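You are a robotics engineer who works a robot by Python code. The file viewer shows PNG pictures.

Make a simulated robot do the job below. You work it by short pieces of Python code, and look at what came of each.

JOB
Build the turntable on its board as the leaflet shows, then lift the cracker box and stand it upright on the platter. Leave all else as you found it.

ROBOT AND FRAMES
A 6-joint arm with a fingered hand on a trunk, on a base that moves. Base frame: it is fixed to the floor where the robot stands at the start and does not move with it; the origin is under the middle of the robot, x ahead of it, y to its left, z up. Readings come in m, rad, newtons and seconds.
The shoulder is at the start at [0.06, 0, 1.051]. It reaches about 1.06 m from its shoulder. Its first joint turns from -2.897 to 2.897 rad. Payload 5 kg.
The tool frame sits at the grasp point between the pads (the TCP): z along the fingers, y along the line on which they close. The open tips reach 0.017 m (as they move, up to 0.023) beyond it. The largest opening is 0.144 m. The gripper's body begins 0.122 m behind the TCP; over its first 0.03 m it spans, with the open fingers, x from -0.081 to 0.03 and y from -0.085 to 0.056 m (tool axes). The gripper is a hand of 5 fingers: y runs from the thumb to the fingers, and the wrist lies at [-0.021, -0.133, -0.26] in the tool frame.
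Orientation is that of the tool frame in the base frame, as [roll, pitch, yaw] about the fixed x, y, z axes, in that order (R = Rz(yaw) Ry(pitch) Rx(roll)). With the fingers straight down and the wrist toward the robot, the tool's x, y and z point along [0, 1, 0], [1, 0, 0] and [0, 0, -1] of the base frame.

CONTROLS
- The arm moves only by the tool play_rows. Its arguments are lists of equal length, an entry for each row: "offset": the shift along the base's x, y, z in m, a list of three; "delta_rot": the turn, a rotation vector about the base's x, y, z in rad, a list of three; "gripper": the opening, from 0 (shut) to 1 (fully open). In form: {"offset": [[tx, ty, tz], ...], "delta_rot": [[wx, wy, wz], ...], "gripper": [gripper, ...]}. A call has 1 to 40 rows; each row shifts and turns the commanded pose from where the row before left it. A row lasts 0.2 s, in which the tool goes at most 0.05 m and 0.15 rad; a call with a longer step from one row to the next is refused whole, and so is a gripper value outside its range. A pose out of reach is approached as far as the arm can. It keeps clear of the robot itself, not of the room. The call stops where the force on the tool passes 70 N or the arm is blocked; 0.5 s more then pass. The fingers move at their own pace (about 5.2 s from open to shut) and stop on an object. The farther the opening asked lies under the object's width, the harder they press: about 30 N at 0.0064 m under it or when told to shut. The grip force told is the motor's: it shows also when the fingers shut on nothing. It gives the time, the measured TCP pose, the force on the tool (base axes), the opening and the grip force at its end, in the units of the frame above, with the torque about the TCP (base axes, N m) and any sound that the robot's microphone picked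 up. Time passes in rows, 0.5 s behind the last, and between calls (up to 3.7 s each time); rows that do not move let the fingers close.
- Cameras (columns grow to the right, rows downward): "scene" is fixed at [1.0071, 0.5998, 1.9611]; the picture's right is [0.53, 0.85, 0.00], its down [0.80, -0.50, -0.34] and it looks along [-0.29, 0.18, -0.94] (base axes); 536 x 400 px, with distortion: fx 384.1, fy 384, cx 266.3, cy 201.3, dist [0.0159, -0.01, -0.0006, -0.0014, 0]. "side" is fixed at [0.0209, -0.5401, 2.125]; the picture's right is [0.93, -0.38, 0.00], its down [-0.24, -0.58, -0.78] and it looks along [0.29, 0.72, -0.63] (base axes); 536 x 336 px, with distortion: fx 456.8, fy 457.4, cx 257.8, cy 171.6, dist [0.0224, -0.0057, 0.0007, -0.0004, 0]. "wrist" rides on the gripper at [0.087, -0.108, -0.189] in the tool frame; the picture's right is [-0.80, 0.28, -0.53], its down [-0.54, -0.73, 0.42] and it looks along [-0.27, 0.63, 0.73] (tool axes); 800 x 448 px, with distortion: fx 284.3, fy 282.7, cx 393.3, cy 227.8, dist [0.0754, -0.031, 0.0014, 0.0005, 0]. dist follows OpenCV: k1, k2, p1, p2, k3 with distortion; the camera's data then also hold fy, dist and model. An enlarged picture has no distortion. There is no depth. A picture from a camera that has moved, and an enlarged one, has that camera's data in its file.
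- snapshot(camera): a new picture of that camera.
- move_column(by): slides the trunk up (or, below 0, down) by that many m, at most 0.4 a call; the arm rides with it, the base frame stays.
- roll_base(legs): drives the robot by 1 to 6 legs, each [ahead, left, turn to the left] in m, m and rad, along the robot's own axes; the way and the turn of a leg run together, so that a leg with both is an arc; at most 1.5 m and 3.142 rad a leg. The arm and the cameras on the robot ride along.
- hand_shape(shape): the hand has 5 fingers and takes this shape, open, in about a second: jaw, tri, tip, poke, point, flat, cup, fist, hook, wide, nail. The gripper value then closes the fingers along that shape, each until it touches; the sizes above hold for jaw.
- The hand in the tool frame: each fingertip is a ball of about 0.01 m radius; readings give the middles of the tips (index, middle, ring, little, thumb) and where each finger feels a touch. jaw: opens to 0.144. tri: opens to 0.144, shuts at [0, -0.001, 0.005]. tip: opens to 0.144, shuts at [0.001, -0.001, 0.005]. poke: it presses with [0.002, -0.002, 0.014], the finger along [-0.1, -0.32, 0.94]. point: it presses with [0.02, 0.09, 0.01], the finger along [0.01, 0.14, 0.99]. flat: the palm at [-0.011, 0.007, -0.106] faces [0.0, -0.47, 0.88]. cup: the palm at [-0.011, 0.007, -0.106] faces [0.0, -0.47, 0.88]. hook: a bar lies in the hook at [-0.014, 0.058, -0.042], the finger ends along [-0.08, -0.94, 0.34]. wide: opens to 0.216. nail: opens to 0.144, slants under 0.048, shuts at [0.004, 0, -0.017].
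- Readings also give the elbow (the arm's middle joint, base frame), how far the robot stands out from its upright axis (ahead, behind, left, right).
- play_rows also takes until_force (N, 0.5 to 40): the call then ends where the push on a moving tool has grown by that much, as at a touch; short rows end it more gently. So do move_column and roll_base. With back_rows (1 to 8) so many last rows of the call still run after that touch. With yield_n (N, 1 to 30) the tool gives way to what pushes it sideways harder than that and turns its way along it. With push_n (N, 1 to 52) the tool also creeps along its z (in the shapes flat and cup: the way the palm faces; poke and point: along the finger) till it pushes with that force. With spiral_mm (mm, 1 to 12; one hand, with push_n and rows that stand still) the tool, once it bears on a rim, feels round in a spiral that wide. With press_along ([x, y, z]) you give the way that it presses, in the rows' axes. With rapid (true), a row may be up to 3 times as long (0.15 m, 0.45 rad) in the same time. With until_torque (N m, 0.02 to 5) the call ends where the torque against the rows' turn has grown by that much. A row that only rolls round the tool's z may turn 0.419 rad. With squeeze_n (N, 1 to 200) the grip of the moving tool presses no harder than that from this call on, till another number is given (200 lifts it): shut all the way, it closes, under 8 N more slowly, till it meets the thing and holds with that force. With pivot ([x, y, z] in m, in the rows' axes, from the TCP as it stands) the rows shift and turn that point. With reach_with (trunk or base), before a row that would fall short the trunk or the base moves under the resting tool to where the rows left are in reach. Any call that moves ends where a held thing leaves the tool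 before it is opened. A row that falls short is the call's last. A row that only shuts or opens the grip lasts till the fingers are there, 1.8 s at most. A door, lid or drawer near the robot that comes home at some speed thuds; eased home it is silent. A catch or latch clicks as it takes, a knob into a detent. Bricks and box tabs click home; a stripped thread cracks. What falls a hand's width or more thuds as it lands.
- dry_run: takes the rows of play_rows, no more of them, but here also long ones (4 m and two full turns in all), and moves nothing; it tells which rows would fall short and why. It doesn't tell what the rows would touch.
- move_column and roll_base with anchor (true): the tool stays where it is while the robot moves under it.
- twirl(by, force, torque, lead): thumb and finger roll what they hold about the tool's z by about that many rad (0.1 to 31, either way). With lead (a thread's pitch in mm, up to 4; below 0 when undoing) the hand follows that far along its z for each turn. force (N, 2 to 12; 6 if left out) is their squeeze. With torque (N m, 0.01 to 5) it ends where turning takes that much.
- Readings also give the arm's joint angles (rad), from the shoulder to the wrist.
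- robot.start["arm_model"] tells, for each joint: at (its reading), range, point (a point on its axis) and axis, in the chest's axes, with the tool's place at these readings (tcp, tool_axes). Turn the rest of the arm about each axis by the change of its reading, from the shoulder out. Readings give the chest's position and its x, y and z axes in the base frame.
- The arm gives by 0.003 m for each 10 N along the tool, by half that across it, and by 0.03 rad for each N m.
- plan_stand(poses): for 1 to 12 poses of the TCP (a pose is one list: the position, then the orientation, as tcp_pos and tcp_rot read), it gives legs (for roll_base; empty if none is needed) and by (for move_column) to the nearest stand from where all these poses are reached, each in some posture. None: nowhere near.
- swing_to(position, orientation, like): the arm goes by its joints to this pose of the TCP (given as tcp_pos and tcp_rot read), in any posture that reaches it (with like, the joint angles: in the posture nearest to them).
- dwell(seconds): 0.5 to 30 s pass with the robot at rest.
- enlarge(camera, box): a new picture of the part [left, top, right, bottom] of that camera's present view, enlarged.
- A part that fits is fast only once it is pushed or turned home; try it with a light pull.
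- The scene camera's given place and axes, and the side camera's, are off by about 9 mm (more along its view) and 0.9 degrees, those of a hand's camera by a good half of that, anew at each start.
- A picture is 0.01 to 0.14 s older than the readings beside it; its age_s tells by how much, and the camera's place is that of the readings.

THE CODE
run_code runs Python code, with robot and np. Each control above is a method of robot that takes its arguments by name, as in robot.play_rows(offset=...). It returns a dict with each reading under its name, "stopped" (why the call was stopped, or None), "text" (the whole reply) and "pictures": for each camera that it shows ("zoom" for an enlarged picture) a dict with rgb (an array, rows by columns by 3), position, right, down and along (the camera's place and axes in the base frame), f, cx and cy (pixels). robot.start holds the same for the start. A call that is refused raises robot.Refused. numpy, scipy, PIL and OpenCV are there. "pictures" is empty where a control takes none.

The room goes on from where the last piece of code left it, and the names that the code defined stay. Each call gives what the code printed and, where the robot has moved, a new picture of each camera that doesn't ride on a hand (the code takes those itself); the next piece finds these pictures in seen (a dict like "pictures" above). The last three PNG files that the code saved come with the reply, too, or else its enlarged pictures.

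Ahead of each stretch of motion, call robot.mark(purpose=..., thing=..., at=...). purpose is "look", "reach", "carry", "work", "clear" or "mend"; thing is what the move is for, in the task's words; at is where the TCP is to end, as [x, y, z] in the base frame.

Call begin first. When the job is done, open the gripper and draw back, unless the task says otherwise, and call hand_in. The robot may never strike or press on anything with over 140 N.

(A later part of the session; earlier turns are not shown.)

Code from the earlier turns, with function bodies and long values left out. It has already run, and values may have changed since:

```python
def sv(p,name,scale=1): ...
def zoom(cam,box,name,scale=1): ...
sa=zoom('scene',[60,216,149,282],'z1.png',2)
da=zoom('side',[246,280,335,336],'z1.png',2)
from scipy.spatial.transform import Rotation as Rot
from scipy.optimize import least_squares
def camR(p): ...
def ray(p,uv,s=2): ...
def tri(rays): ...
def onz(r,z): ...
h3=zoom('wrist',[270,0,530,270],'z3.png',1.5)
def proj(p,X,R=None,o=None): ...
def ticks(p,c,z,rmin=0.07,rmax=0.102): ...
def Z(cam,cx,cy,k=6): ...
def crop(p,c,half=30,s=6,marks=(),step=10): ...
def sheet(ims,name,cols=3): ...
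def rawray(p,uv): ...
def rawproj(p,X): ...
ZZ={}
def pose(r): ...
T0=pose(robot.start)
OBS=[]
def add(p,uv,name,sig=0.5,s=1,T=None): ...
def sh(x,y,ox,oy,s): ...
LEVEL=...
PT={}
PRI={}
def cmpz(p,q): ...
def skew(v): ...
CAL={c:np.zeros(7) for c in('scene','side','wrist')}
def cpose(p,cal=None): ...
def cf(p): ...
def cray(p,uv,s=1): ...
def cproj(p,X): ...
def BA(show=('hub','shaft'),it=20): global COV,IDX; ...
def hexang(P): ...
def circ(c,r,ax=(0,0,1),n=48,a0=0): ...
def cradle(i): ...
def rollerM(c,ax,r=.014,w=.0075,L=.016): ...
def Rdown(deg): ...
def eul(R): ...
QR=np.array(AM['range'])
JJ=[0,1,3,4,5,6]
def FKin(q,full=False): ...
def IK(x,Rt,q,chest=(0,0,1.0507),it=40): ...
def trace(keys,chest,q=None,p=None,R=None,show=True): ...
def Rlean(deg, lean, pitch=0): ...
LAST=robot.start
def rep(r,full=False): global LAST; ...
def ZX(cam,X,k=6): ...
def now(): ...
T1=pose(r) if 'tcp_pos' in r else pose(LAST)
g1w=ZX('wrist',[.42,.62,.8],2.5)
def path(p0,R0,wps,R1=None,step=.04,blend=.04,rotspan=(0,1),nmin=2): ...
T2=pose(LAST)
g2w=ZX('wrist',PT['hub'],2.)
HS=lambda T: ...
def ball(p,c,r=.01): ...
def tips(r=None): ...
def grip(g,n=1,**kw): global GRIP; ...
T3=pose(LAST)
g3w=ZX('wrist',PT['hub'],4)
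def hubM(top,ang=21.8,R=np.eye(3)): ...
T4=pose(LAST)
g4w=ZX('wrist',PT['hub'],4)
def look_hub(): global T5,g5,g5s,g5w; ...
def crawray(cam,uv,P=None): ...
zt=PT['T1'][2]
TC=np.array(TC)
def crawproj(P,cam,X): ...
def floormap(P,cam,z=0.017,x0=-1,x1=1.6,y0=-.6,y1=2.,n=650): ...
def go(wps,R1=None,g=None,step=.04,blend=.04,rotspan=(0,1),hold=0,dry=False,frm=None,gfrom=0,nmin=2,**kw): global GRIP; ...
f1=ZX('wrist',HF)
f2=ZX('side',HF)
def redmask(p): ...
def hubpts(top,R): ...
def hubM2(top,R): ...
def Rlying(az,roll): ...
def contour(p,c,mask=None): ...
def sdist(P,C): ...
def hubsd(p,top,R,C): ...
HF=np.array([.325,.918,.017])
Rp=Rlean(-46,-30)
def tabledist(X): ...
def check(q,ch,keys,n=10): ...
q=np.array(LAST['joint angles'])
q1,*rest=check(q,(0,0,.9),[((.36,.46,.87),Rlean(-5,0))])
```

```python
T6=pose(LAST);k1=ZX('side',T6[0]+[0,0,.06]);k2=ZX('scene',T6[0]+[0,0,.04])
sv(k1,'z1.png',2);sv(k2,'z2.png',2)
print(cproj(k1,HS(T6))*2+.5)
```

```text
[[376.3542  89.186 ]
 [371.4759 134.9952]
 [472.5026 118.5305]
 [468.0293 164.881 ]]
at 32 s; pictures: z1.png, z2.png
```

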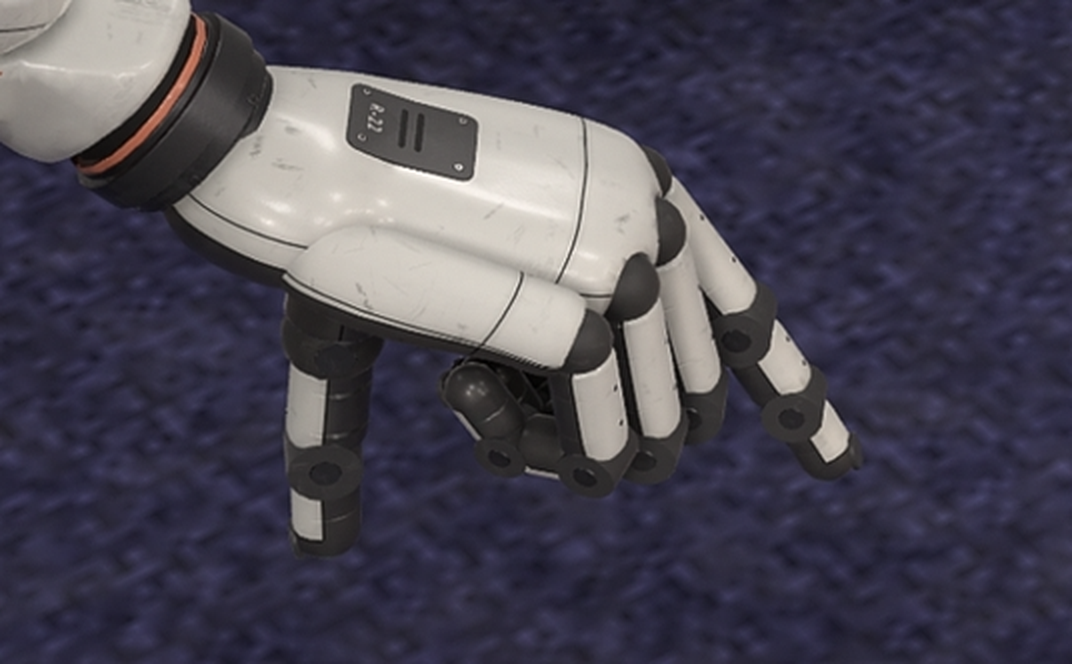

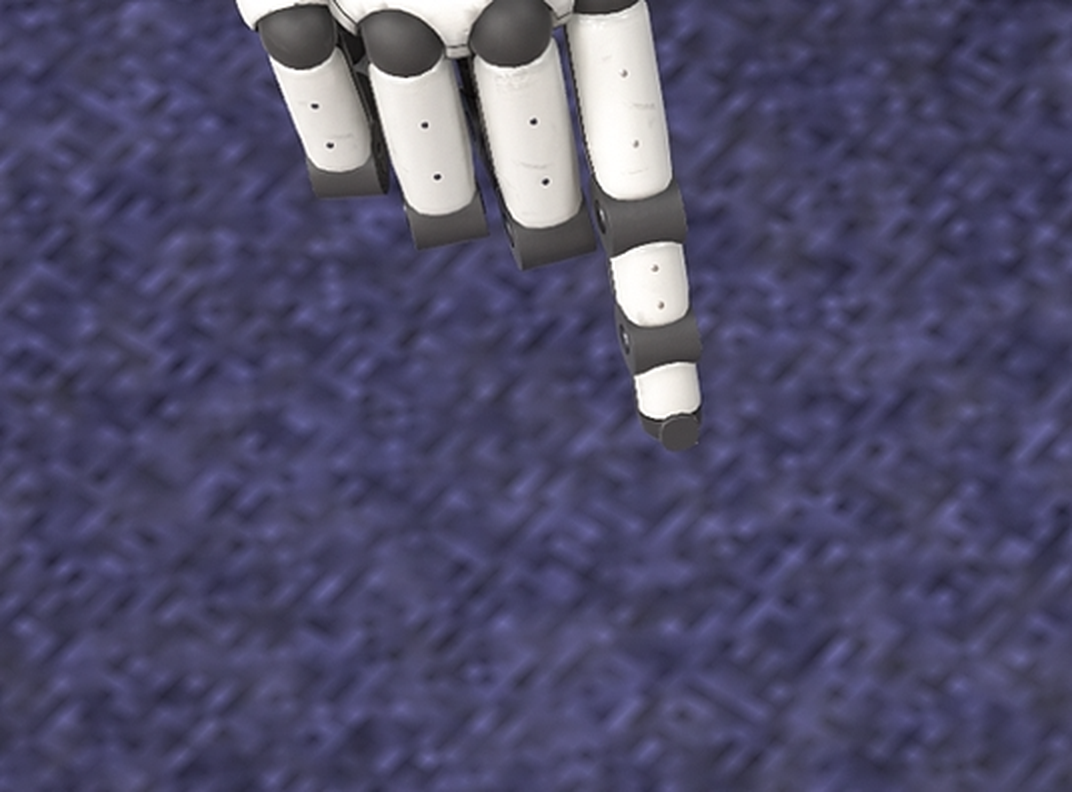

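```python
tl=lambda X,T=None:(pose(LAST) if T is None else T)[1].T@(X-(pose(LAST) if T is None else T)[0])
for n,u,v,d in[('little',(617,423),(330,145),(585,475)),('ring',(660,400),(437,177),(644,459)),('mid',(705,352),(545,182),(690,420))]:
    X,e=tri([cray(k1,u,2),cray(k2,v,2)]);x=tl(X,T6)
    o,dd=cray(k1,d,2);o=tl(o,T6);dd=T6[1].T@dd;K=o+dd*((x[0]-.011-o[0])/dd[0])
    print(n,x,round(e,4),K,[round(.017+(.0045-K[2])*np.cos(np.radians(a))+K[0]*np.sin(np.radians(a))-.012*np.cos(np.radians(a)),4) for a in(25,30,35,40)])
rep(robot.move_column(by=-.295))
Rp=Rlean(-46,-32)
print(check(np.array(LAST['joint angles']),LAST['chest position'],[((.2,.96,.27),Rlean(-35,-20)),(HF+[0,0,.07],Rp),(HF+[0,0,.004],Rp)]))
go([[.2,.96,.27],HF+[0,0,.1],HF+[0,0,.004]],Rp,.45,dry=True,rotspan=(0,.85))
```

```text
little [-0.0703  0.0321 -0.0725] 0.0003 [-0.0813  0.0202 -0.0624] [np.float64(0.0324), np.float64(0.0239), np.float64(0.0154), np.float64(0.0068)]
ring [-0.0445  0.0415 -0.0586] 0.0 [-0.0555  0.0338 -0.0439] [np.float64(0.0265), np.float64(0.0208), np.float64(0.015), np.float64(0.0092)]
mid [-0.0167  0.0535 -0.0546] 0.001 [-0.0277  0.0456 -0.0344] [np.float64(0.0297), np.float64(0.0265), np.float64(0.0232), np.float64(0.0199)]
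t 37.8 stop None | p [-0.0874  0.9727  0.5864] yaw -8.47 z [ 0.0036 -0.0005 -1.    ] | F [0.2, -1.4, -0.7] M [0.06, -0.02, 0.04] w 0.1304 ff 0.0
   fingertips [[-0.0008, 0.0813, 0.0041], [-0.0129, -0.0049, -0.0671], [-0.0354, -0.0096, -0.0785], [-0.0521, -0.0122, -0.0881], [-0.0004, -0.0829, 0.0032]]
   joint angles [-1.295, 0.133, 0.0, 1.789, -1.105, 1.435, 1.274]
   chest position [-0.4179, 0.5054, 0.6064]
(array([-0.6992,  1.6586,  0.    ,  0.8472, -1.7029,  0.7092,  2.8236]), np.float64(9.031307145211066e-06), np.float64(0.05336948507973408), np.float64(0.13946587202535188), np.float64(0.1488225829221677))
21 every row is in reach
fingertips at the last pose, as now bent (base frame): [[0.385, 0.861, 0.018], [0.29, 0.889, 0.071], [0.269, 0.875, 0.069], [0.254, 0.863, 0.068], [0.27, 0.979, 0.019]]
at 38 s; pictures: scene, side
```

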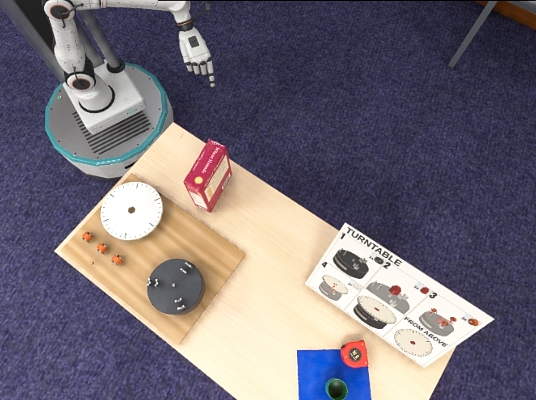

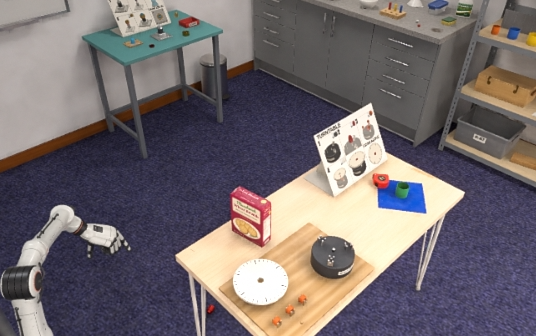

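```python
Rp=Rlean(-46,-35)
qq,*rest=check(np.array(LAST['joint angles']),LAST['chest position'],[((.22,.97,.27),Rlean(-35,-24)),(HF+[0,0,.055],Rp),(HF+[0,0,.004],Rp)]);print(qq,rest)
P=FKin(qq,True)[2]+LAST['chest position'];print(P,tabledist(P))
assert rest[-1]>.14 and rest[-2]>.08
go([[.22,.97,.27],HF+[0,0,.055]],Rp,.45,rotspan=(0,.95))
T7=pose(LAST);n1=ZX('wrist',HF,3);n2=ZX('side',HF+[0,0,.03])
Rl=Rlying(224,-5)
crop(n1,(400,224),(300,220),2,[cproj(n1,m) for m in hubM2(HF+Rl[:,2]*.0275,Rl)]+[ball(n1,t) for t in tips()[[0,4]]],50).save('z1.png')
crop(n2,cproj(n2,HF+[0,0,.03])[0],100,4,[cproj(n2,m) for m in hubM2(HF+Rl[:,2]*.0275,Rl)]+[ball(n2,t) for t in tips()[[0,4]]],50).save('z2.png')
```

```text
[-0.698   1.6557  0.      0.8852 -1.8263  0.7059  2.9771] [np.float64(9.251480602627123e-06), np.float64(0.05557996943373209), np.float64(-0.009886626367066054), np.float64(0.14725809343354312)]
[[-0.3573  0.5035  0.435 ]
 [-0.3572  0.503   0.6066]
 [-0.0897  0.7276  0.538 ]
 [-0.0081  0.7962  0.4518]
 [ 0.1125  0.898   0.2219]
 [ 0.1648  0.89    0.1761]] [0.5631 0.5632 0.2562 0.1929 0.191  0.1641]
Traceback (most recent call last):
  File "code38", line 5, in <module>
    assert rest[-1]>.14 and rest[-2]>.08
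           ^^^^^^^^^^^^^^^^^^^^^^^^^^^^^
AssertionError
at 38 s; pictures: none, as the robot has not moved
```

```python
for L in(-30,-32,-33):
  for yw in(-46,-48):
    R_=Rlean(yw,L)
    qq,*rest=check(np.array(LAST['joint angles']),LAST['chest position'],[((.25,.99,.25),Rlean(-38,L*.7)),(HF+[0,0,.05],R_),(HF+[0,0,.004],R_)]);print(L,yw,qq,np.round(rest,3))
```

```text
-30 -46 [-0.7     1.6638  0.      0.8164 -1.6213  0.7187  2.7171] [0.    0.052 0.246 0.15 ]
-30 -48 [-0.7086  1.6792  0.      0.7823 -1.5779  0.7536  2.6837] [0.    0.052 0.275 0.152]
-32 -46 [-0.6992  1.6586  0.      0.8472 -1.7029  0.7092  2.8236] [0.    0.053 0.142 0.149]
-32 -48 [-0.7083  1.6728  0.      0.8152 -1.6552  0.7418  2.7879] [0.    0.053 0.174 0.151]
-33 -46 [-0.6988  1.657   0.      0.8609 -1.7441  0.7067  2.8757] [0.    0.054 0.091 0.148]
-33 -48 [-0.7081  1.6707  0.      0.8297 -1.6943  0.7382  2.839 ] [0.    0.054 0.124 0.151]
at 38 s; pictures: none, as the robot has not moved
```

```python
Rp=Rlean(-46,-32)
go([[.25,.99,.25],HF+[0,0,.052]],Rp,.45,rotspan=(0,1))
T7=pose(LAST);n1=ZX('wrist',HF,3);n2=ZX('side',HF+[0,0,.03])
Rl=Rlying(224,-5)
crop(n1,(400,224),(300,220),2,[cproj(n1,m) for m in hubM2(HF+Rl[:,2]*.0275,Rl)]+[ball(n1,t) for t in tips()[[0,4]]],50).save('z1.png')
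crop(n2,cproj(n2,HF+[0,0,.03])[0],100,4,[cproj(n2,m) for m in hubM2(HF+Rl[:,2]*.0275,Rl)]+[ball(n2,t) for t in tips()[[0,4]]],50).save('z2.png')
```

```text
t 44.5 stop None | p [0.3256 0.917  0.0697] yaw -45.86 z [ 0.3795  0.3729 -0.8467] | F [0.2, 0.6, -0.1] M [-0.01, 0.05, 0.0] w 0.0621 ff 0.0
   fingertips [[0.0, 0.0418, 0.006], [-0.0129, -0.0049, -0.0671], [-0.0354, -0.0096, -0.0785], [-0.0521, -0.0122, -0.0881], [0.0002, -0.0426, 0.0048]]
   joint angles [-0.702, 1.494, 0.0, 1.04, -1.751, 0.698, 2.887]
   joints allow a turn about the tool's z of [0.873, -0.175]
   chest position [-0.4166, 0.5062, 0.606]
at 45 s; pictures: scene, side, z1.png, z2.png
```

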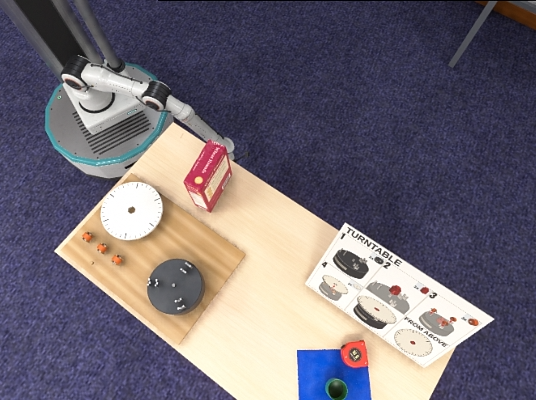

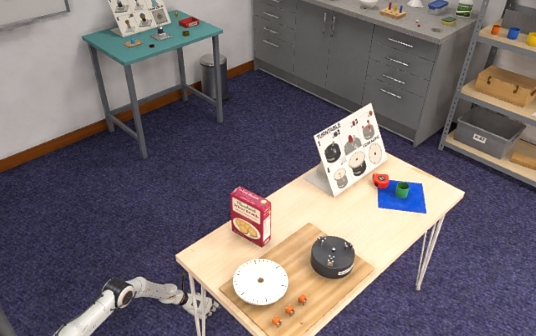

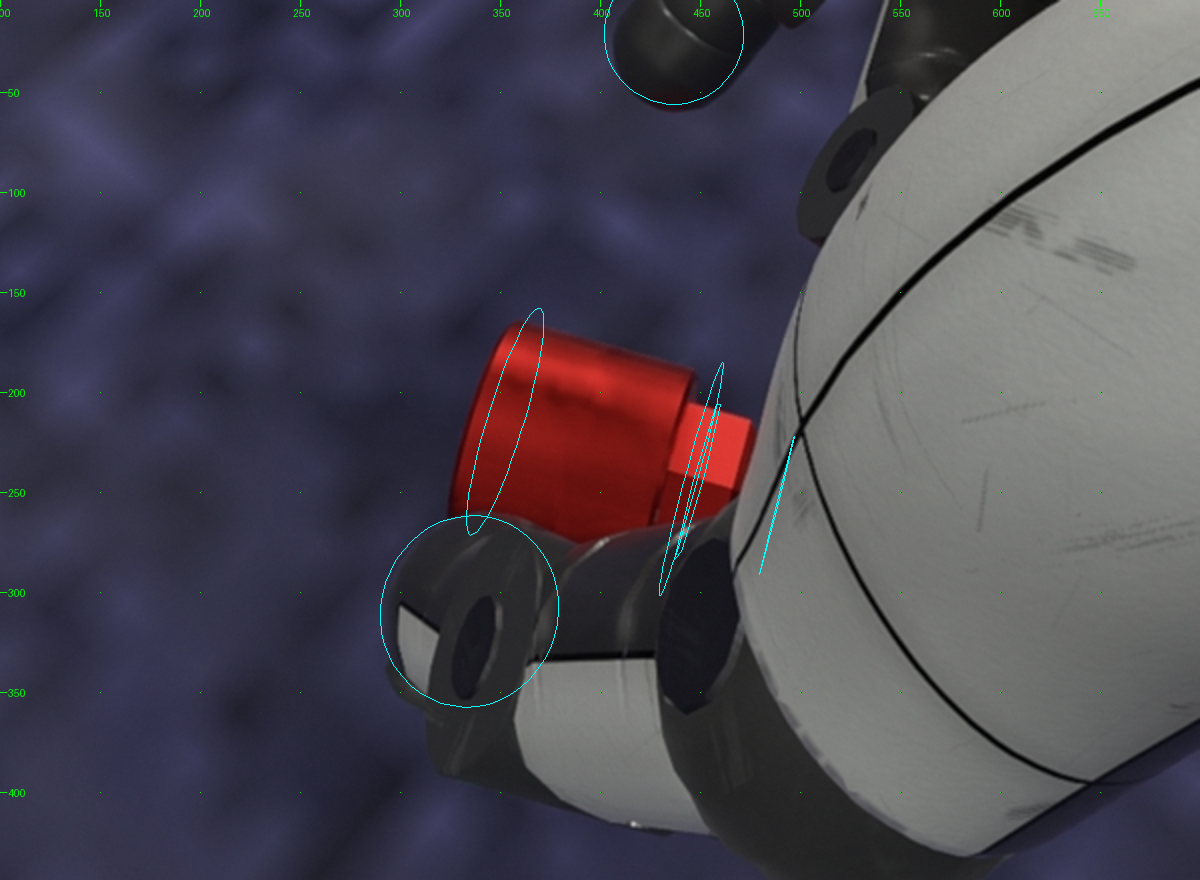

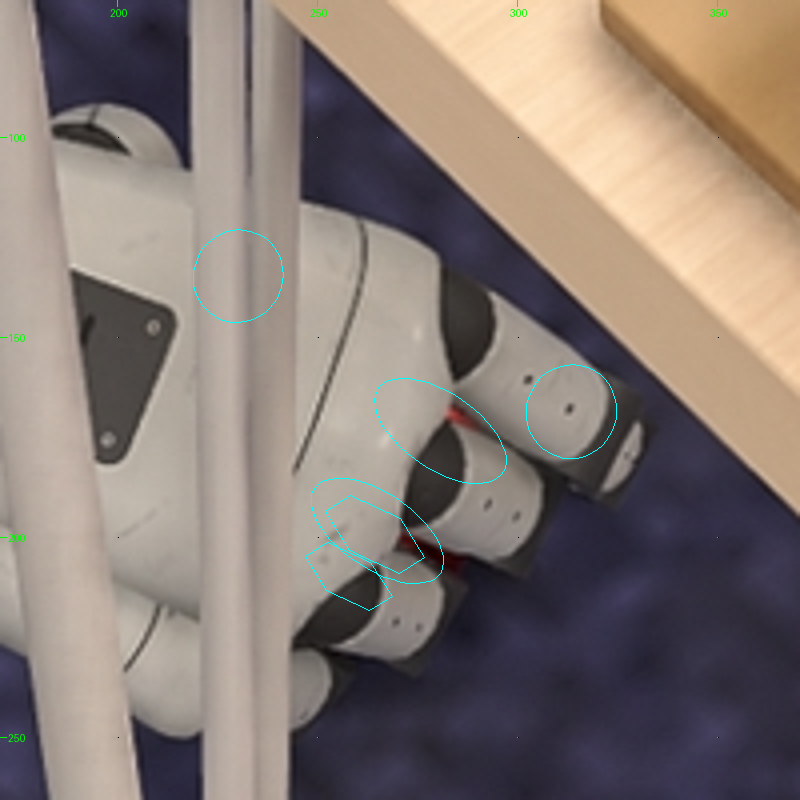

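```python
PE={}   # per robot pose: error of the reading (shift, turn about the TCP)
def pid(T): return tuple(np.round(T[0],4))
for p,T in((h3,T0),(ZZ['M1','wrist'],T0),(g1w,T1),(g2w,T2),(g3w,T3),(g4w,T4),(g5w,T5)): p['T']=T
def BA(show=('shaft',),it=12,sp=.0008,sr=.002):
    global COV,IDX
    names=sorted({o[2] for o in OBS})
    for n in names:
        if n in PT: continue
        rs=[]
        for p,uv,m,s,T in OBS:
            if m==n:
                o,d=cray(p,uv)
                if T is not None: o,d=T[1].T@(o-T[0]),T[1].T@d
                rs.append((o,d))
        PT[n]=np.array(PRI[n][0],float) if n in PRI else (tri(rs)[0] if len(rs)>1 else onz(rs[0],.75))
    for p,uv,n,s,T in OBS:
        for t in(T,p.get('T')):
            if t is not None: PE.setdefault(pid(t),np.zeros(6))
    ci={'scene':0,'side':7,'wrist':14}
    idx={n:21+3*i for i,n in enumerate(names)};N=21+3*len(names)
    pi={k:N+6*i for i,k in enumerate(PE)};N+=6*len(PE)
    sg=np.r_[.005,.005,.008,[np.radians(.55)]*3,.002]
    for k in range(it):
        H=np.eye(N)*1e-2;g=np.zeros(N);E=[]
        def acc(ii,J,r,w=1):
            H[np.ix_(ii,ii)]+=w*J.T@J; g[ii]+=w*J.T@r
        for p,uv,n,s,T in OBS:
            R,o=cpose(p);X=PT[n];A=np.eye(3);JP=None
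            if T is not None:
                v=T[1]@X;X=T[0]+v;A=T[1]
                if p['cam']!='wrist':
                    kk=pid(T);e=PE[kk];X=X+e[:3]+np.cross(e[3:],v);JP=np.c_[np.eye(3),-skew(v)]
            elif p['cam']=='wrist':
                kk=pid(p['T']);e=PE[kk];v=X-p['T'][0];X=X-e[:3]-np.cross(e[3:],v);JP=np.c_[-np.eye(3),skew(v)]
            Y=(X-o)@R;f=cf(p)
            e=np.array([f*Y[0]/Y[2]+p['cx']-uv[0],f*Y[1]/Y[2]+p['cy']-uv[1]]);E.append(e)
            D=f/Y[2]*np.array([[1,0,-Y[0]/Y[2]],[0,1,-Y[1]/Y[2]]])
            J=np.c_[-D@R.T@p['_R'],D@skew(Y),p['f']*Y[:2]/Y[2],D@R.T@A]
            c=ci[p['cam']];q=np.linalg.norm(e)/s;ii=list(range(c,c+7))+list(range(idx[n],idx[n]+3))
            if JP is not None: J=np.c_[J,D@R.T@JP];ii+=list(range(pi[kk],pi[kk]+6))
            acc(ii,J/s,e/s,1 if q<2.5 else 2.5/q)
        for G,s in LEVEL:
            z=np.array([PT[n][2] for n in G]);m=len(G)
            acc([idx[n]+2 for n in G],(np.eye(m)-1/m)/s,(z-z.mean())/s)
        for n,(v,s) in PRI.items():
            if n in idx: acc(list(range(idx[n],idx[n]+3)),np.diag(np.ones(3)/s),(PT[n]-v)/s)
        for c,i in ci.items():
            s=sg*(np.r_[[.55]*6,1] if c=='wrist' else 1); acc(list(range(i,i+7)),np.diag(1/s),CAL[c]/s)
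        for c,i in pi.items():
            s=np.r_[[sp]*3,[sr]*3]*LOOSE.get(c,1); acc(list(range(i,i+6)),np.diag(1/s),PE[c]/s)
        dx=-np.linalg.solve(H,g)
        for c,i in ci.items(): CAL[c]=CAL[c]+dx[i:i+7]
        for c,i in pi.items(): PE[c]=PE[c]+dx[i:i+6]
        for n in names: PT[n]=PT[n]+dx[idx[n]:idx[n]+3]
    COV=np.linalg.inv(H);IDX=idx;sd=np.sqrt(np.diag(COV))
    for c in CAL: print(c,(CAL[c][:3]*1000).round(1),np.degrees(CAL[c][3:6]).round(2),round(CAL[c][6],4))
    q=np.array([e/o[3] for e,o in zip(E,OBS)]);print('rms',np.sqrt(np.mean(q**2)),'step',np.abs(dx).max())
    for c in PE: print(' pose',np.array(c),(PE[c]*1000).round(1))
    for e,o in zip(E,OBS):
        if np.abs(e).max()>2.5*o[3]: print(' res',o[2],o[0]['cam'],e.round(1))
    for n in show: print(n,PT[n],sd[idx[n]:idx[n]+3])
LOOSE={}
n1['T']=T7
for n,i,q,s in (('ft7i',0,(678,44),3),('ft7t',4,(472,610),5)):
    PRI[n]=(np.array(LAST['fingertips'][i]),.001);add(n1,sh(*q,100,4,2),n,s,1,T7)
BA(('hub','shaft','T1','B1'))
C=contour(n1,(385,210));C=C[C[:,1]<250]
for freez in(0,1):
    def F(x):
        R=Rlying(x[2],x[3]);return np.r_[hubsd(n1,np.r_[x[:2],.017+x[4]*freez]+R[:,2]*.0275,R,C),x[4]*100]
    S=least_squares(F,[HF[0]+.003,HF[1]+.003,224,-5,0],x_scale=[.001,.001,1,3,.001],loss='soft_l1');x=S.x;print(x,np.sqrt(np.mean(S.fun**2)))
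    if not freez: xh=x
R=Rlying(xh[2],xh[3]);crop(n1,(400,224),90,5,[cproj(n1,m) for m in hubpts(np.r_[xh[:2],.017]+R[:,2]*.0275,R)],50).save('z1.png')
```

```text
scene [-2.1 -1.9 -8.3] [ 0.56 -0.2   0.86] -0.0002
side [-0.3  0.6  0.5] [ 0.64 -0.49 -0.51] 0.0008
wrist [ 2.4 -0.4  5.6] [-0.32 -0.06 -0.25] 0.0001
rms 0.3581650143519371 step 6.941569644792384e-16
 pose [0.0354 0.6213 0.9979] [-0.1 -0.  -0.6  0.5  1.3 -0. ]
 pose [0.0355 0.6207 0.8477] [-0.  -0.  -0.1  0.6  0.5  0.6]
 pose [0.4958 0.2503 0.8154] [-0.1  0.3  0.7 -1.1 -1.4 -0.2]
 pose [0.4932 0.2464 0.7655] [-0.2 -0.  -0.1  0.  -0.   0. ]
 pose [0.6509 0.3898 0.8849] [ 0.4 -0.2 -0.   0.2  0.2 -0.2]
 pose [0.3256 0.917  0.0697] [0. 0. 0. 0. 0. 0.]
hub [0.4944 0.2489 0.7826] [0.0015 0.0009 0.002 ]
shaft [0.7177 0.4458 0.8211] [0.0014 0.0008 0.002 ]
T1 [0.1639 0.7146 0.7307] [0.0013 0.0011 0.002 ]
B1 [0.7372 0.6788 0.7397] [0.0014 0.001  0.0021]
[  0.3248   0.922  226.4191   4.8218   0.    ] 3.1838176323295655
[  0.3329   0.9184 224.5538  11.9593  -0.0178] 0.4350931548523588
at 45 s; pictures: z1.png
```

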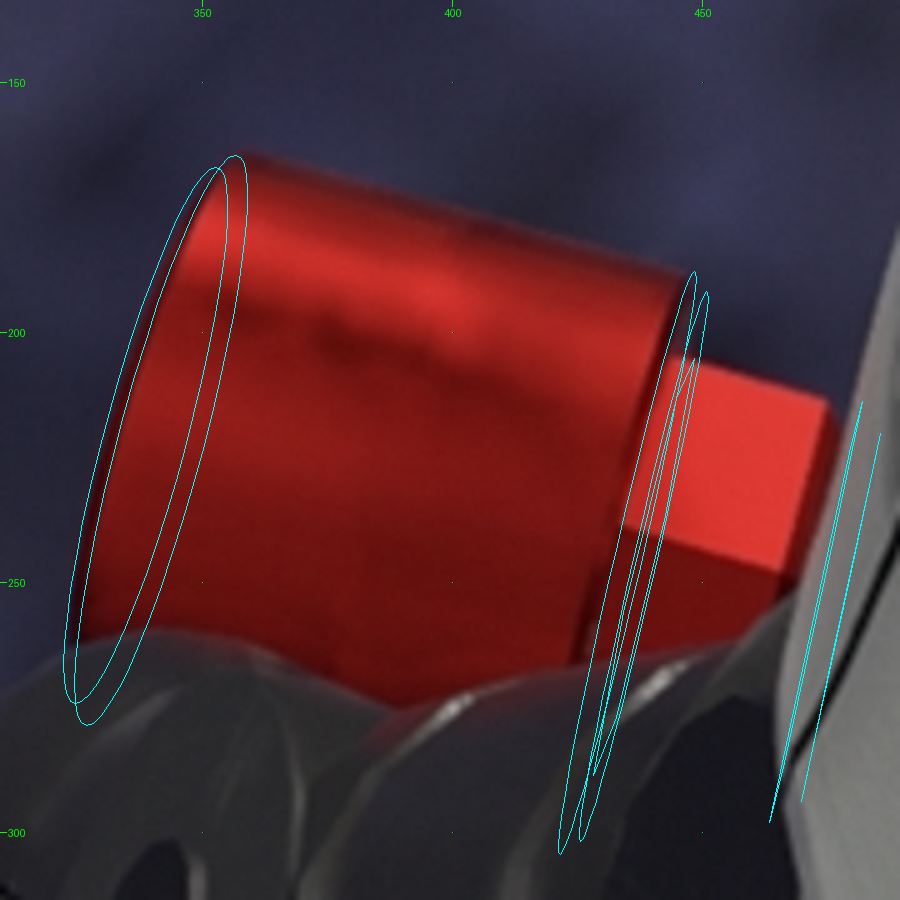

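```python
HD=np.array([.017,.011,.042,.0127,.001])
def hubpts(top,R,D=None):
    r,hh,H,rh,ch=HD if D is None else D
    M=[circ([0,0,0],.0111,n=6),circ([0,0,-.0014],rh,n=6),circ([0,0,-hh],rh,n=6),circ([0,0,-hh],r-ch),circ([0,0,-hh-ch],r),circ([0,0,-H+ch],r),circ([0,0,-H],r-ch)]
    return [np.array(top)+m@R.T for m in M]
def hubsd(p,top,R,C,D=None):
    M=hubpts(top,R,D);return np.minimum(sdist(cproj(p,np.concatenate(M[:3])),C),sdist(cproj(p,np.concatenate(M[3:])),C))+.5
def redmask2(p):
    im=np.asarray(p['rgb']).astype(float);r,g,b=im[...,0],im[...,1],im[...,2]
    return (r>1.75*g)&(r>1.6*b)
Rz=lambda d:Rot.from_euler('z',d,degrees=True).as_matrix()
PS=(sa,da,g2w);CS=[contour(p,cproj(p,PT['hub'])[0],redmask2(p)) for p in PS]
def F(x): return np.concatenate([hubsd(p,PT['hub'],Rz(21.8),C+x[4+2*i:6+2*i],np.r_[x[:4],.001]) for i,(p,C) in enumerate(zip(PS,CS))]+[x[4:]*5])
S=least_squares(F,np.r_[HD[:4],np.zeros(6)],x_scale=[.001]*4+[1]*6,loss='soft_l1');print(S.x,np.sqrt(np.mean(S.fun**2)));HD[:4]=S.x[:4]
ims=[crop(p,cproj(p,PT['hub']-[0,0,.02])[0],55,5,[cproj(p,m) for m in hubM2(PT['hub'],Rz(21.8))],50) for p in PS]
for freez in(0,1):
    def F(x):
        R=Rlying(x[2],x[3]);return np.r_[hubsd(n1,np.r_[x[:2],HD[0]+x[4]*freez]+R[:,2]*.026,R,C),x[4]*100]
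    S=least_squares(F,[HF[0]+.003,HF[1]+.003,224,5,0],x_scale=[.001,.001,1,3,.001],loss='soft_l1');x=S.x;print(x,np.sqrt(np.mean(S.fun**2)))
    R=Rlying(x[2],x[3]);ims.append(crop(n1,(400,224),90,3,[cproj(n1,m) for m in hubpts(np.r_[x[:2],HD[0]+x[4]*freez]+R[:,2]*.026,R)],50))
    if not freez: xh=x
sheet(ims,'z1.png')
print(cproj(n2,HS(T7)))
```

```text
[ 0.0167  0.0104  0.0422  0.0125  0.2986  0.5362  0.0553  0.0885  0.0432 -0.4771] 0.46092933524852453
[  0.3248   0.9213 226.4621   3.7724   0.    ] 2.4275510002010954
[  0.3305   0.9187 224.811   10.022   -0.0127] 0.8141358325134949
[[176.1217 129.9443]
 [164.9913 158.2891]
 [209.3912 142.9056]
 [198.1972 171.1606]]
at 45 s; pictures: z1.png
```

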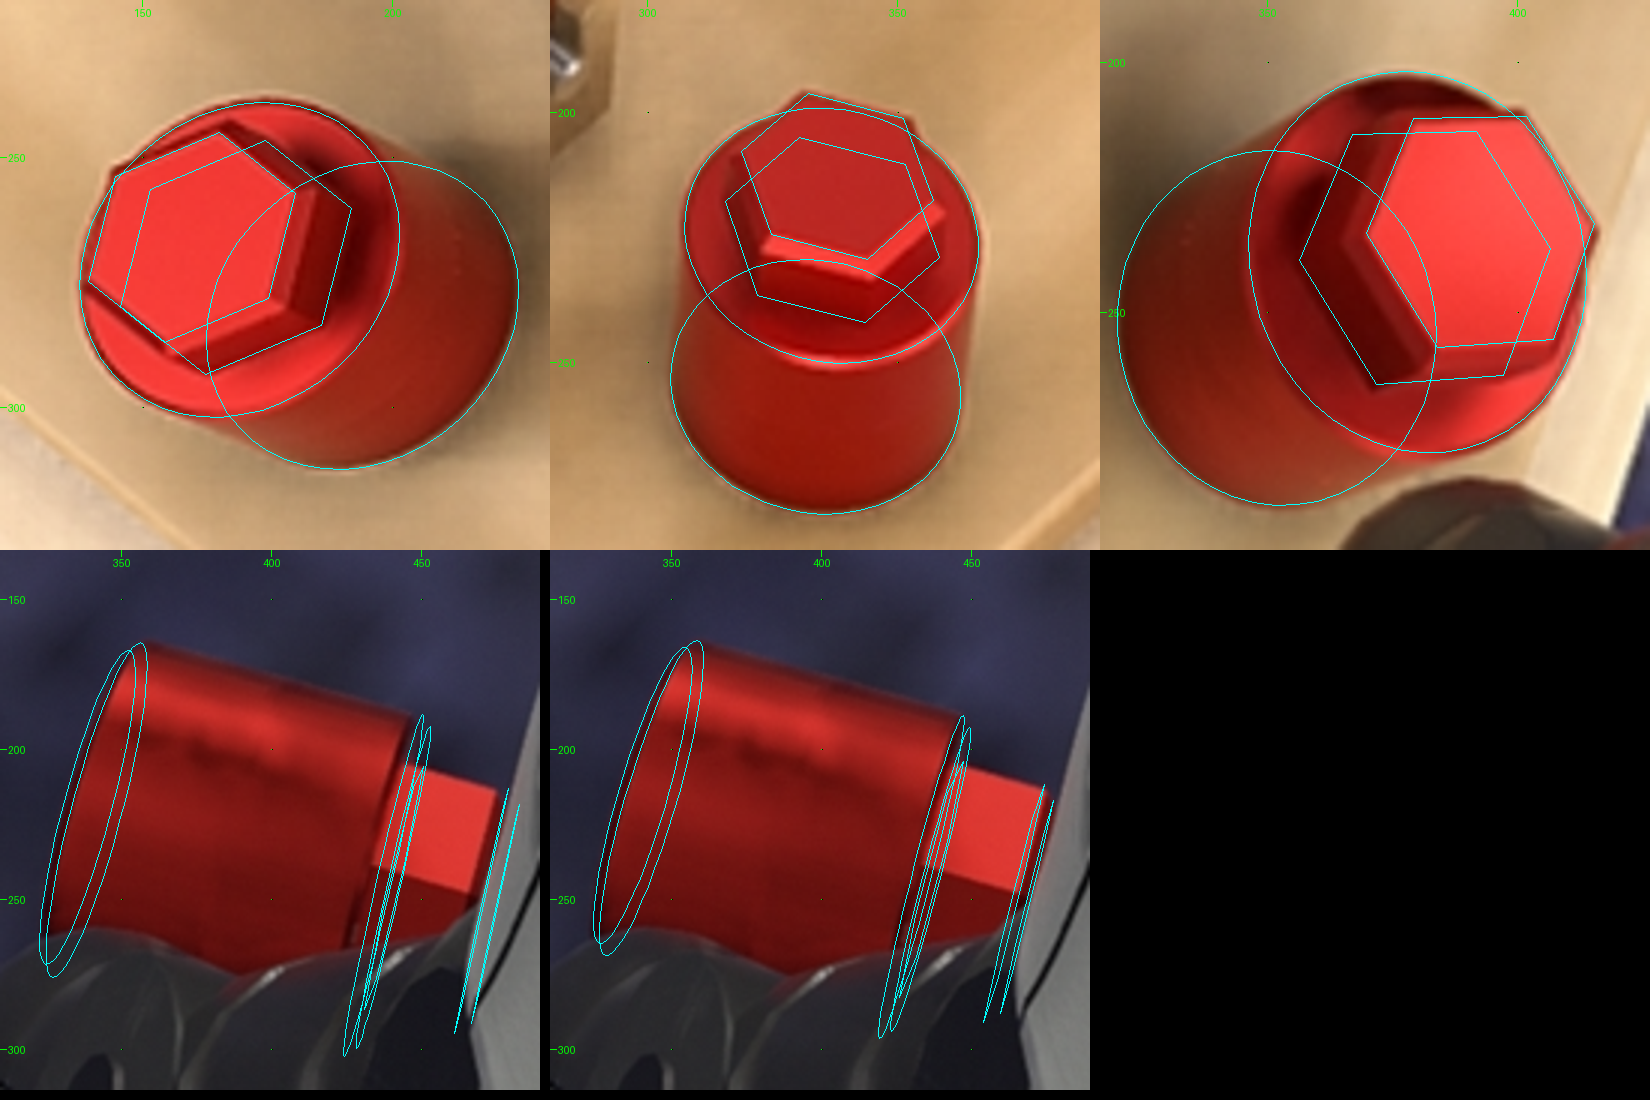

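```python
def fitray(p,C):
    def F(x):
        R=Rlying(224.8,10);return hubsd(p,np.r_[x[:2],.012]+R[:,2]*.026,R,C)
    x=least_squares(F,HF[:2],x_scale=.001).x;X=np.r_[x,.012]
    return cproj(p,X)[0]
u1=fitray(f1,contour(f1,(393,225)));u2=fitray(f2,contour(f2,(270,172)));u3=cproj(n1,[.3305,.9187,.004])[0]
r1,r2,r3=cray(f1,u1),cray(f2,u2-[-.7,4.6]),cray(n1,u3)
print(tri([r1,r3]),tri([r2,r3]),tri([r1,r2]))
for z in(.017,.01,.004): print(z,[onz(r,z)[:2] for r in(r1,r2,r3)])
```

```text
(array([0.3255, 0.9213, 0.0175]), np.float64(0.00016091195597128853)) (array([0.3268, 0.9212, 0.0162]), np.float64(0.0006886837330851347)) (array([0.3275, 0.9231, 0.0133]), np.float64(0.0005092013218387062))
0.017 [array([0.3255, 0.9215]), array([0.3274, 0.9209]), array([0.3258, 0.9212])]
0.01 [array([0.3284, 0.9238]), array([0.3284, 0.9258]), array([0.3283, 0.9199])]
0.004 [array([0.3309, 0.9258]), array([0.3292, 0.9299]), array([0.3305, 0.9187])]
at 45 s; pictures: none, as the robot has not moved
```

```python
HF=np.array([.326,.9212,.017]);Rl=Rlying(224.8,10);Rp=Rlean(-45.4,-32)
Pp=HF+Rl[:,2]*.005;tg=Pp-Rp@[0,-.0004,.005];print(tg)
robot.mark(purpose='mend',thing='red hub',at=tg.tolist())
go([tg],Rp,.33,step=.015)
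T8=pose(LAST);n3=ZX('wrist',HF,4);n3['T']=T8
print(tl(Pp),tips()[[0,4]])
crop(n3,(400,224),(300,220),2,[cproj(n3,m) for m in hubM2(HF+Rl[:,2]*.026,Rl)]+[ball(n3,t) for t in tips()[[0,4]]],50).save('z1.png')
```

```text
[0.3208 0.9155 0.0212]
t 46.8 stop None | p [0.3208 0.918  0.0203] yaw -45.62 z [ 0.3801  0.3674 -0.8488] | F [0.0, -0.6, 0.5] M [0.01, 0.03, -0.01] w 0.0488 ff 0.1
   fingertips [[0.0002, 0.0342, 0.0047], [-0.0126, -0.0057, -0.067], [-0.035, -0.0099, -0.0781], [-0.0521, -0.0122, -0.0881], [-0.0007, -0.0351, 0.0043]]
   joint angles [-0.707, 1.632, 0.0, 0.897, -1.745, 0.705, 2.871]
   joints allow a turn about the tool's z of [0.524, -0.175]
   chest position [-0.4166, 0.5062, 0.606]
[-0.0009  0.0014  0.0033] [[0.3466 0.8954 0.0165]
 [0.2975 0.9442 0.0161]]
at 47 s; pictures: scene, side, z1.png
```

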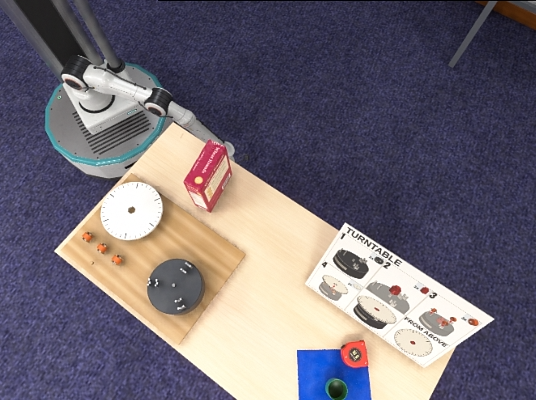

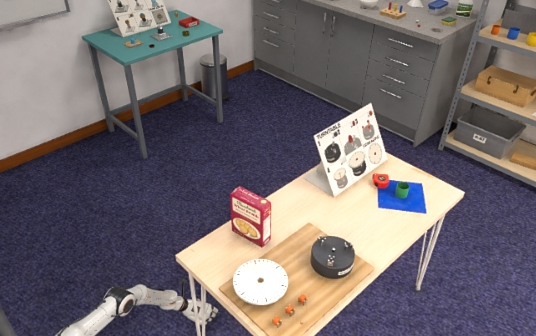

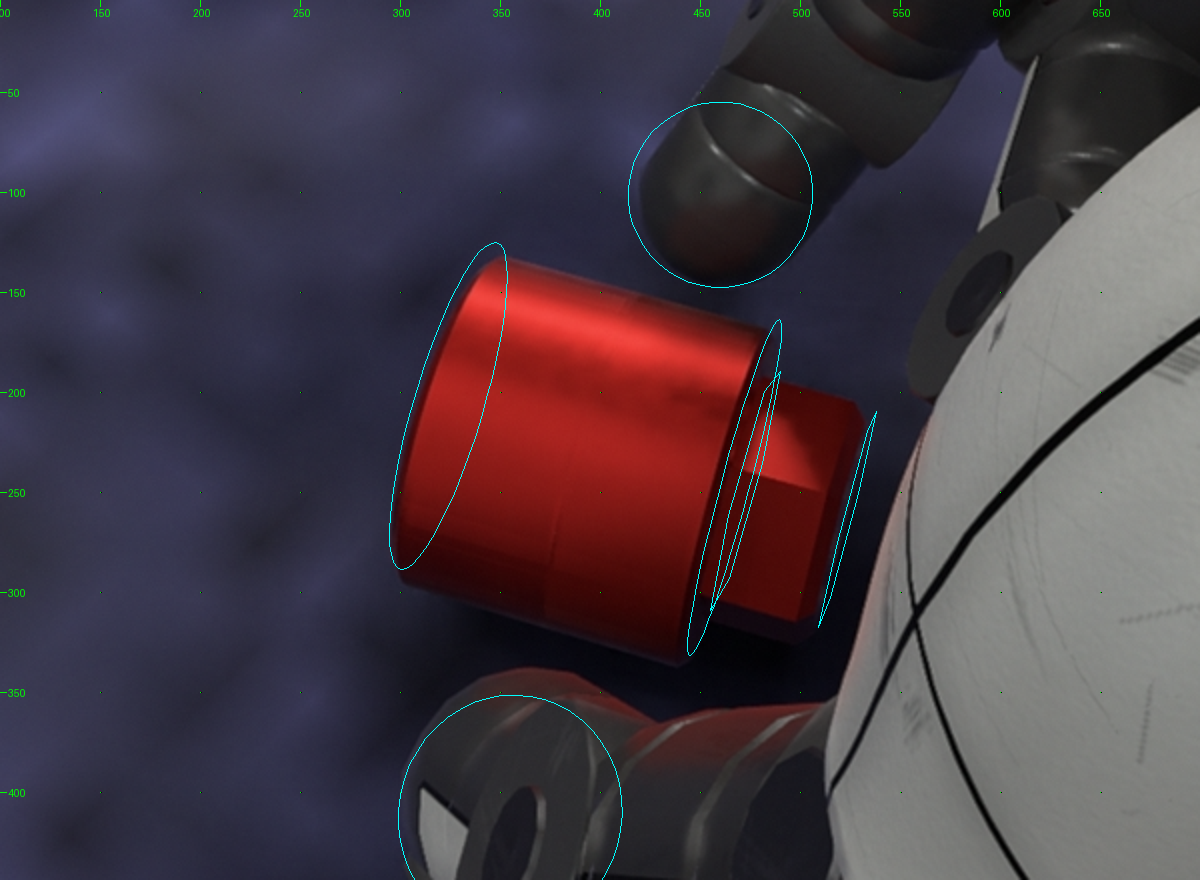

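```python
grip(0,2,squeeze_n=5)
T9=pose(LAST);n4=ZX('wrist',HF,4);n4['T']=T9
crop(n4,(400,224),(300,220),2,[cproj(n4,m) for m in hubM2(HF+Rl[:,2]*.026,Rl)]+[ball(n4,t) for t in tips()[[0,4]]],50).save('z1.png')
```

```text
t 48.7 stop None | p [0.3208 0.918  0.0204] yaw -45.62 z [ 0.3801  0.3674 -0.8488] | F [-0.7, -0.8, 0.2] M [-0.01, -0.04, -0.01] w 0.0303 ff 4.9
   mean force [0.12, 0.26, 0.18]
   fingertips [[-0.0005, 0.025, 0.0062], [-0.0114, -0.0051, -0.0776], [-0.0356, -0.0095, -0.0883], [-0.0512, -0.0091, -0.0961], [-0.0002, -0.026, 0.0044]]
   touch [[-0.0001, 0.0171, 0.0064], None, None, None, [0.0007, -0.0171, 0.005]]
   joint angles [-0.707, 1.634, 0.0, 0.897, -1.744, 0.705, 2.871]
   joints allow a turn about the tool's z of [0.524, -0.175]
   chest position [-0.4166, 0.5062, 0.606]
at 49 s; pictures: scene, side, z1.png
```

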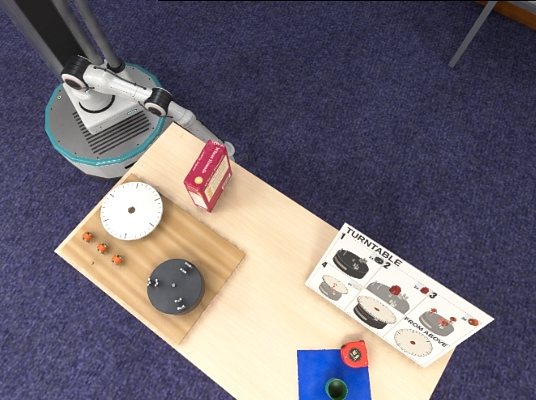

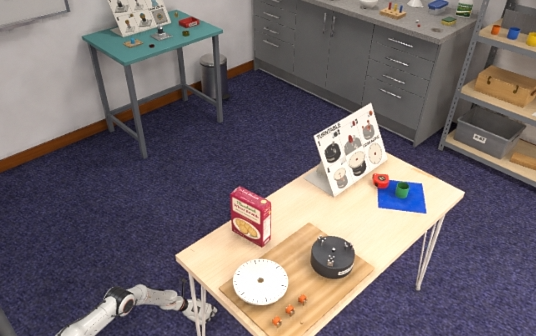

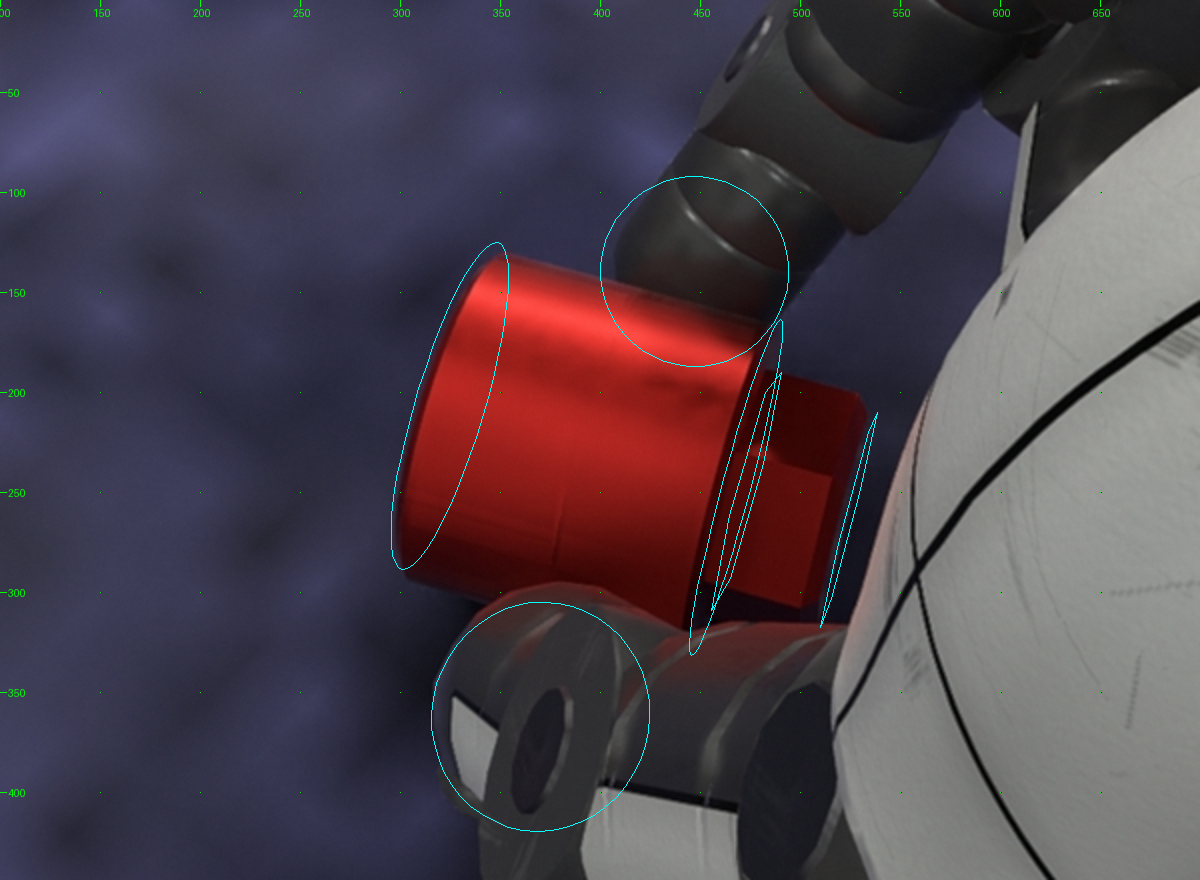

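```python
go([T9[0]+[0,.005,.045]],Rlean(-45,-30),step=.012)
WB=[int(v) for v in(280,232,480,344)]
def wz(box=WB):
    p=robot.enlarge(camera='wrist',box=box)['pictures']['zoom'];p['cam']='wrist';p['T']=pose(LAST);return p
hub_top_t=tl(HF+Rl[:,2]*.026,T9);hub_R_t=T9[1].T@Rl
def showheld(name='z1.png'):
    T=pose(LAST);p=wz()
    crop(p,(400,224),(300,220),2,[cproj(p,m) for m in hubM2(T[0]+T[1]@hub_top_t,T[1]@hub_R_t)],50).save(name);return p
n5=showheld()
```

```text
t 50.3 stop None | p [0.3208 0.9208 0.0659] yaw -45.21 z [ 0.3552  0.3499 -0.8668] | F [0.2, 0.1, -0.6] M [-0.02, -0.01, 0.01] w 0.0305 ff 4.9
   fingertips [[-0.0005, 0.025, 0.0062], [-0.012, -0.0041, -0.0814], [-0.0366, -0.0062, -0.0911], [-0.0519, -0.0076, -0.0974], [-0.0002, -0.026, 0.0044]]
   touch [[0.0009, 0.0168, 0.0061], None, None, None, [-0.0001, -0.0168, 0.0047]]
   joint angles [-0.709, 1.499, 0.0, 1.019, -1.682, 0.702, 2.787]
   joints allow a turn about the tool's z of [0.698, -0.349]
   chest position [-0.4166, 0.5062, 0.606]
at 50 s; pictures: scene, side, z1.png
```

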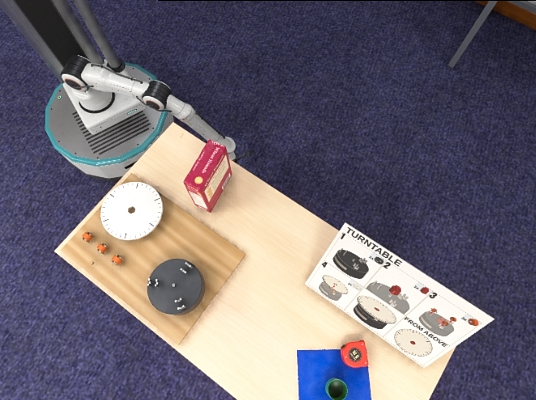

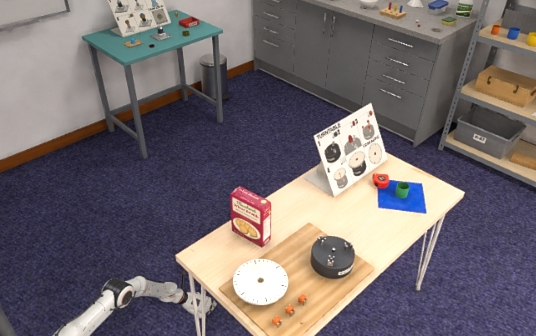

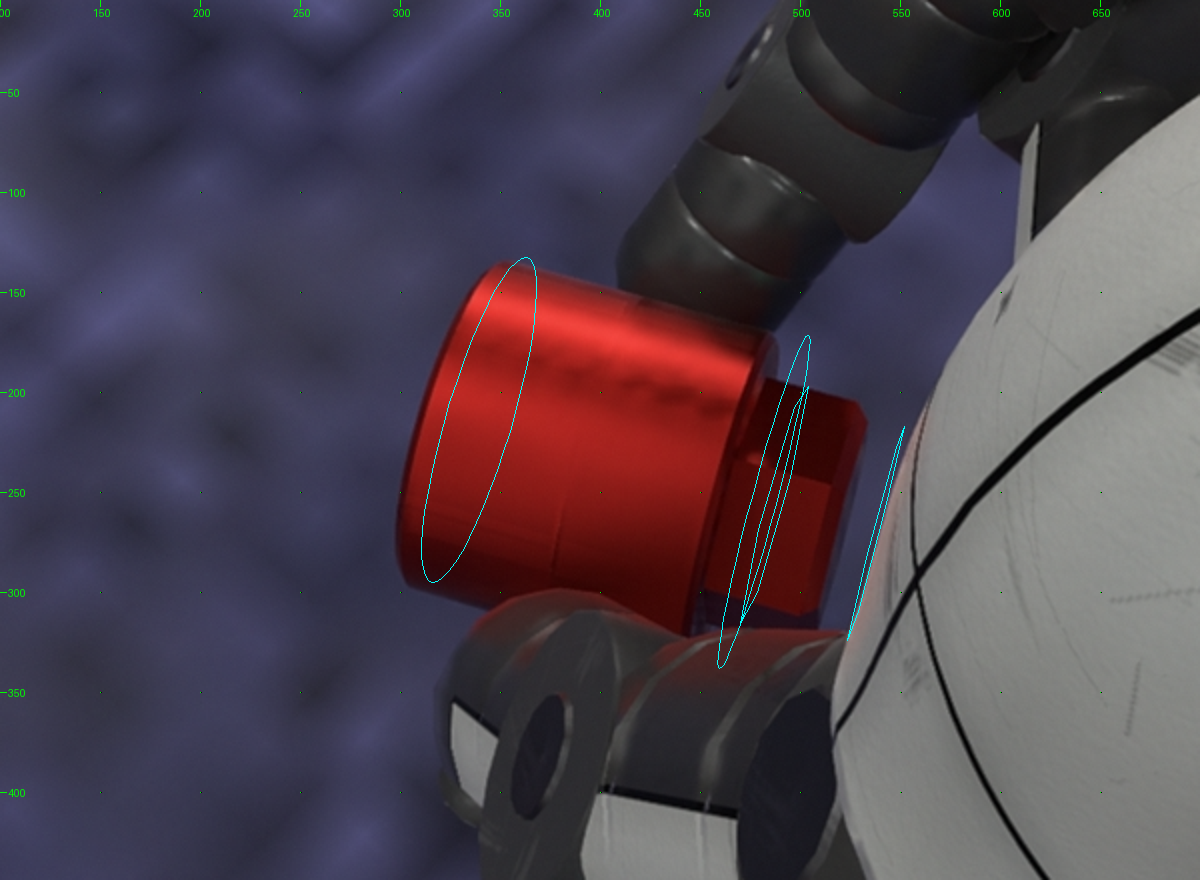

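```python
for p in(h3,g1w,g2w,g3w,g4w,g5w,n1,n3,n4,n5):
    T=p['T'];print(T[1].T@(p['position']-T[0]),T[1].T@p['along'],T[1].T@p['right'],p['f'],p['cx'],p['cy'])
```

```text
[ 0.0859 -0.1072 -0.1882] [-0.2679  0.6276  0.7311] [-0.7953  0.2843 -0.5355] 481.7 389.3 376.2
[ 0.0872 -0.1091 -0.189 ] [-0.2697  0.627   0.7308] [-0.7951  0.2832 -0.5364] 728.0 281.7 530.1
[ 0.0877 -0.1079 -0.19  ] [-0.2679  0.628   0.7306] [-0.7968  0.2819 -0.5346] 578.6 442.6 83.3
[ 0.0878 -0.1082 -0.1905] [-0.2684  0.6258  0.7324] [-0.7964  0.2836 -0.5341] 1143.0 377.7 15.4
[ 0.0878 -0.108  -0.1904] [-0.2686  0.6253  0.7328] [-0.7961  0.2841 -0.5343] 1143.0 377.7 15.4
[ 0.0874 -0.1071 -0.1881] [-0.269   0.6254  0.7325] [-0.7956  0.2844 -0.5351] 720.9 446.6 60.6
[ 0.0863 -0.1075 -0.1882] [-0.269   0.6278  0.7304] [-0.7961  0.282  -0.5355] 868.0 421.6 -45.3
[ 0.0861 -0.1062 -0.1904] [-0.2675  0.6271  0.7315] [-0.7955  0.2846 -0.535 ] 1145.3 452.5 -20.7
[ 0.0862 -0.1062 -0.1903] [-0.2676  0.6271  0.7316] [-0.7955  0.2846 -0.535 ] 1145.3 452.5 -20.7
[ 0.0888 -0.1071 -0.1906] [-0.265   0.6264  0.7331] [-0.7956  0.2874 -0.5333] 1145.3 452.5 -16.6
at 50 s; pictures: none, as the robot has not moved
```

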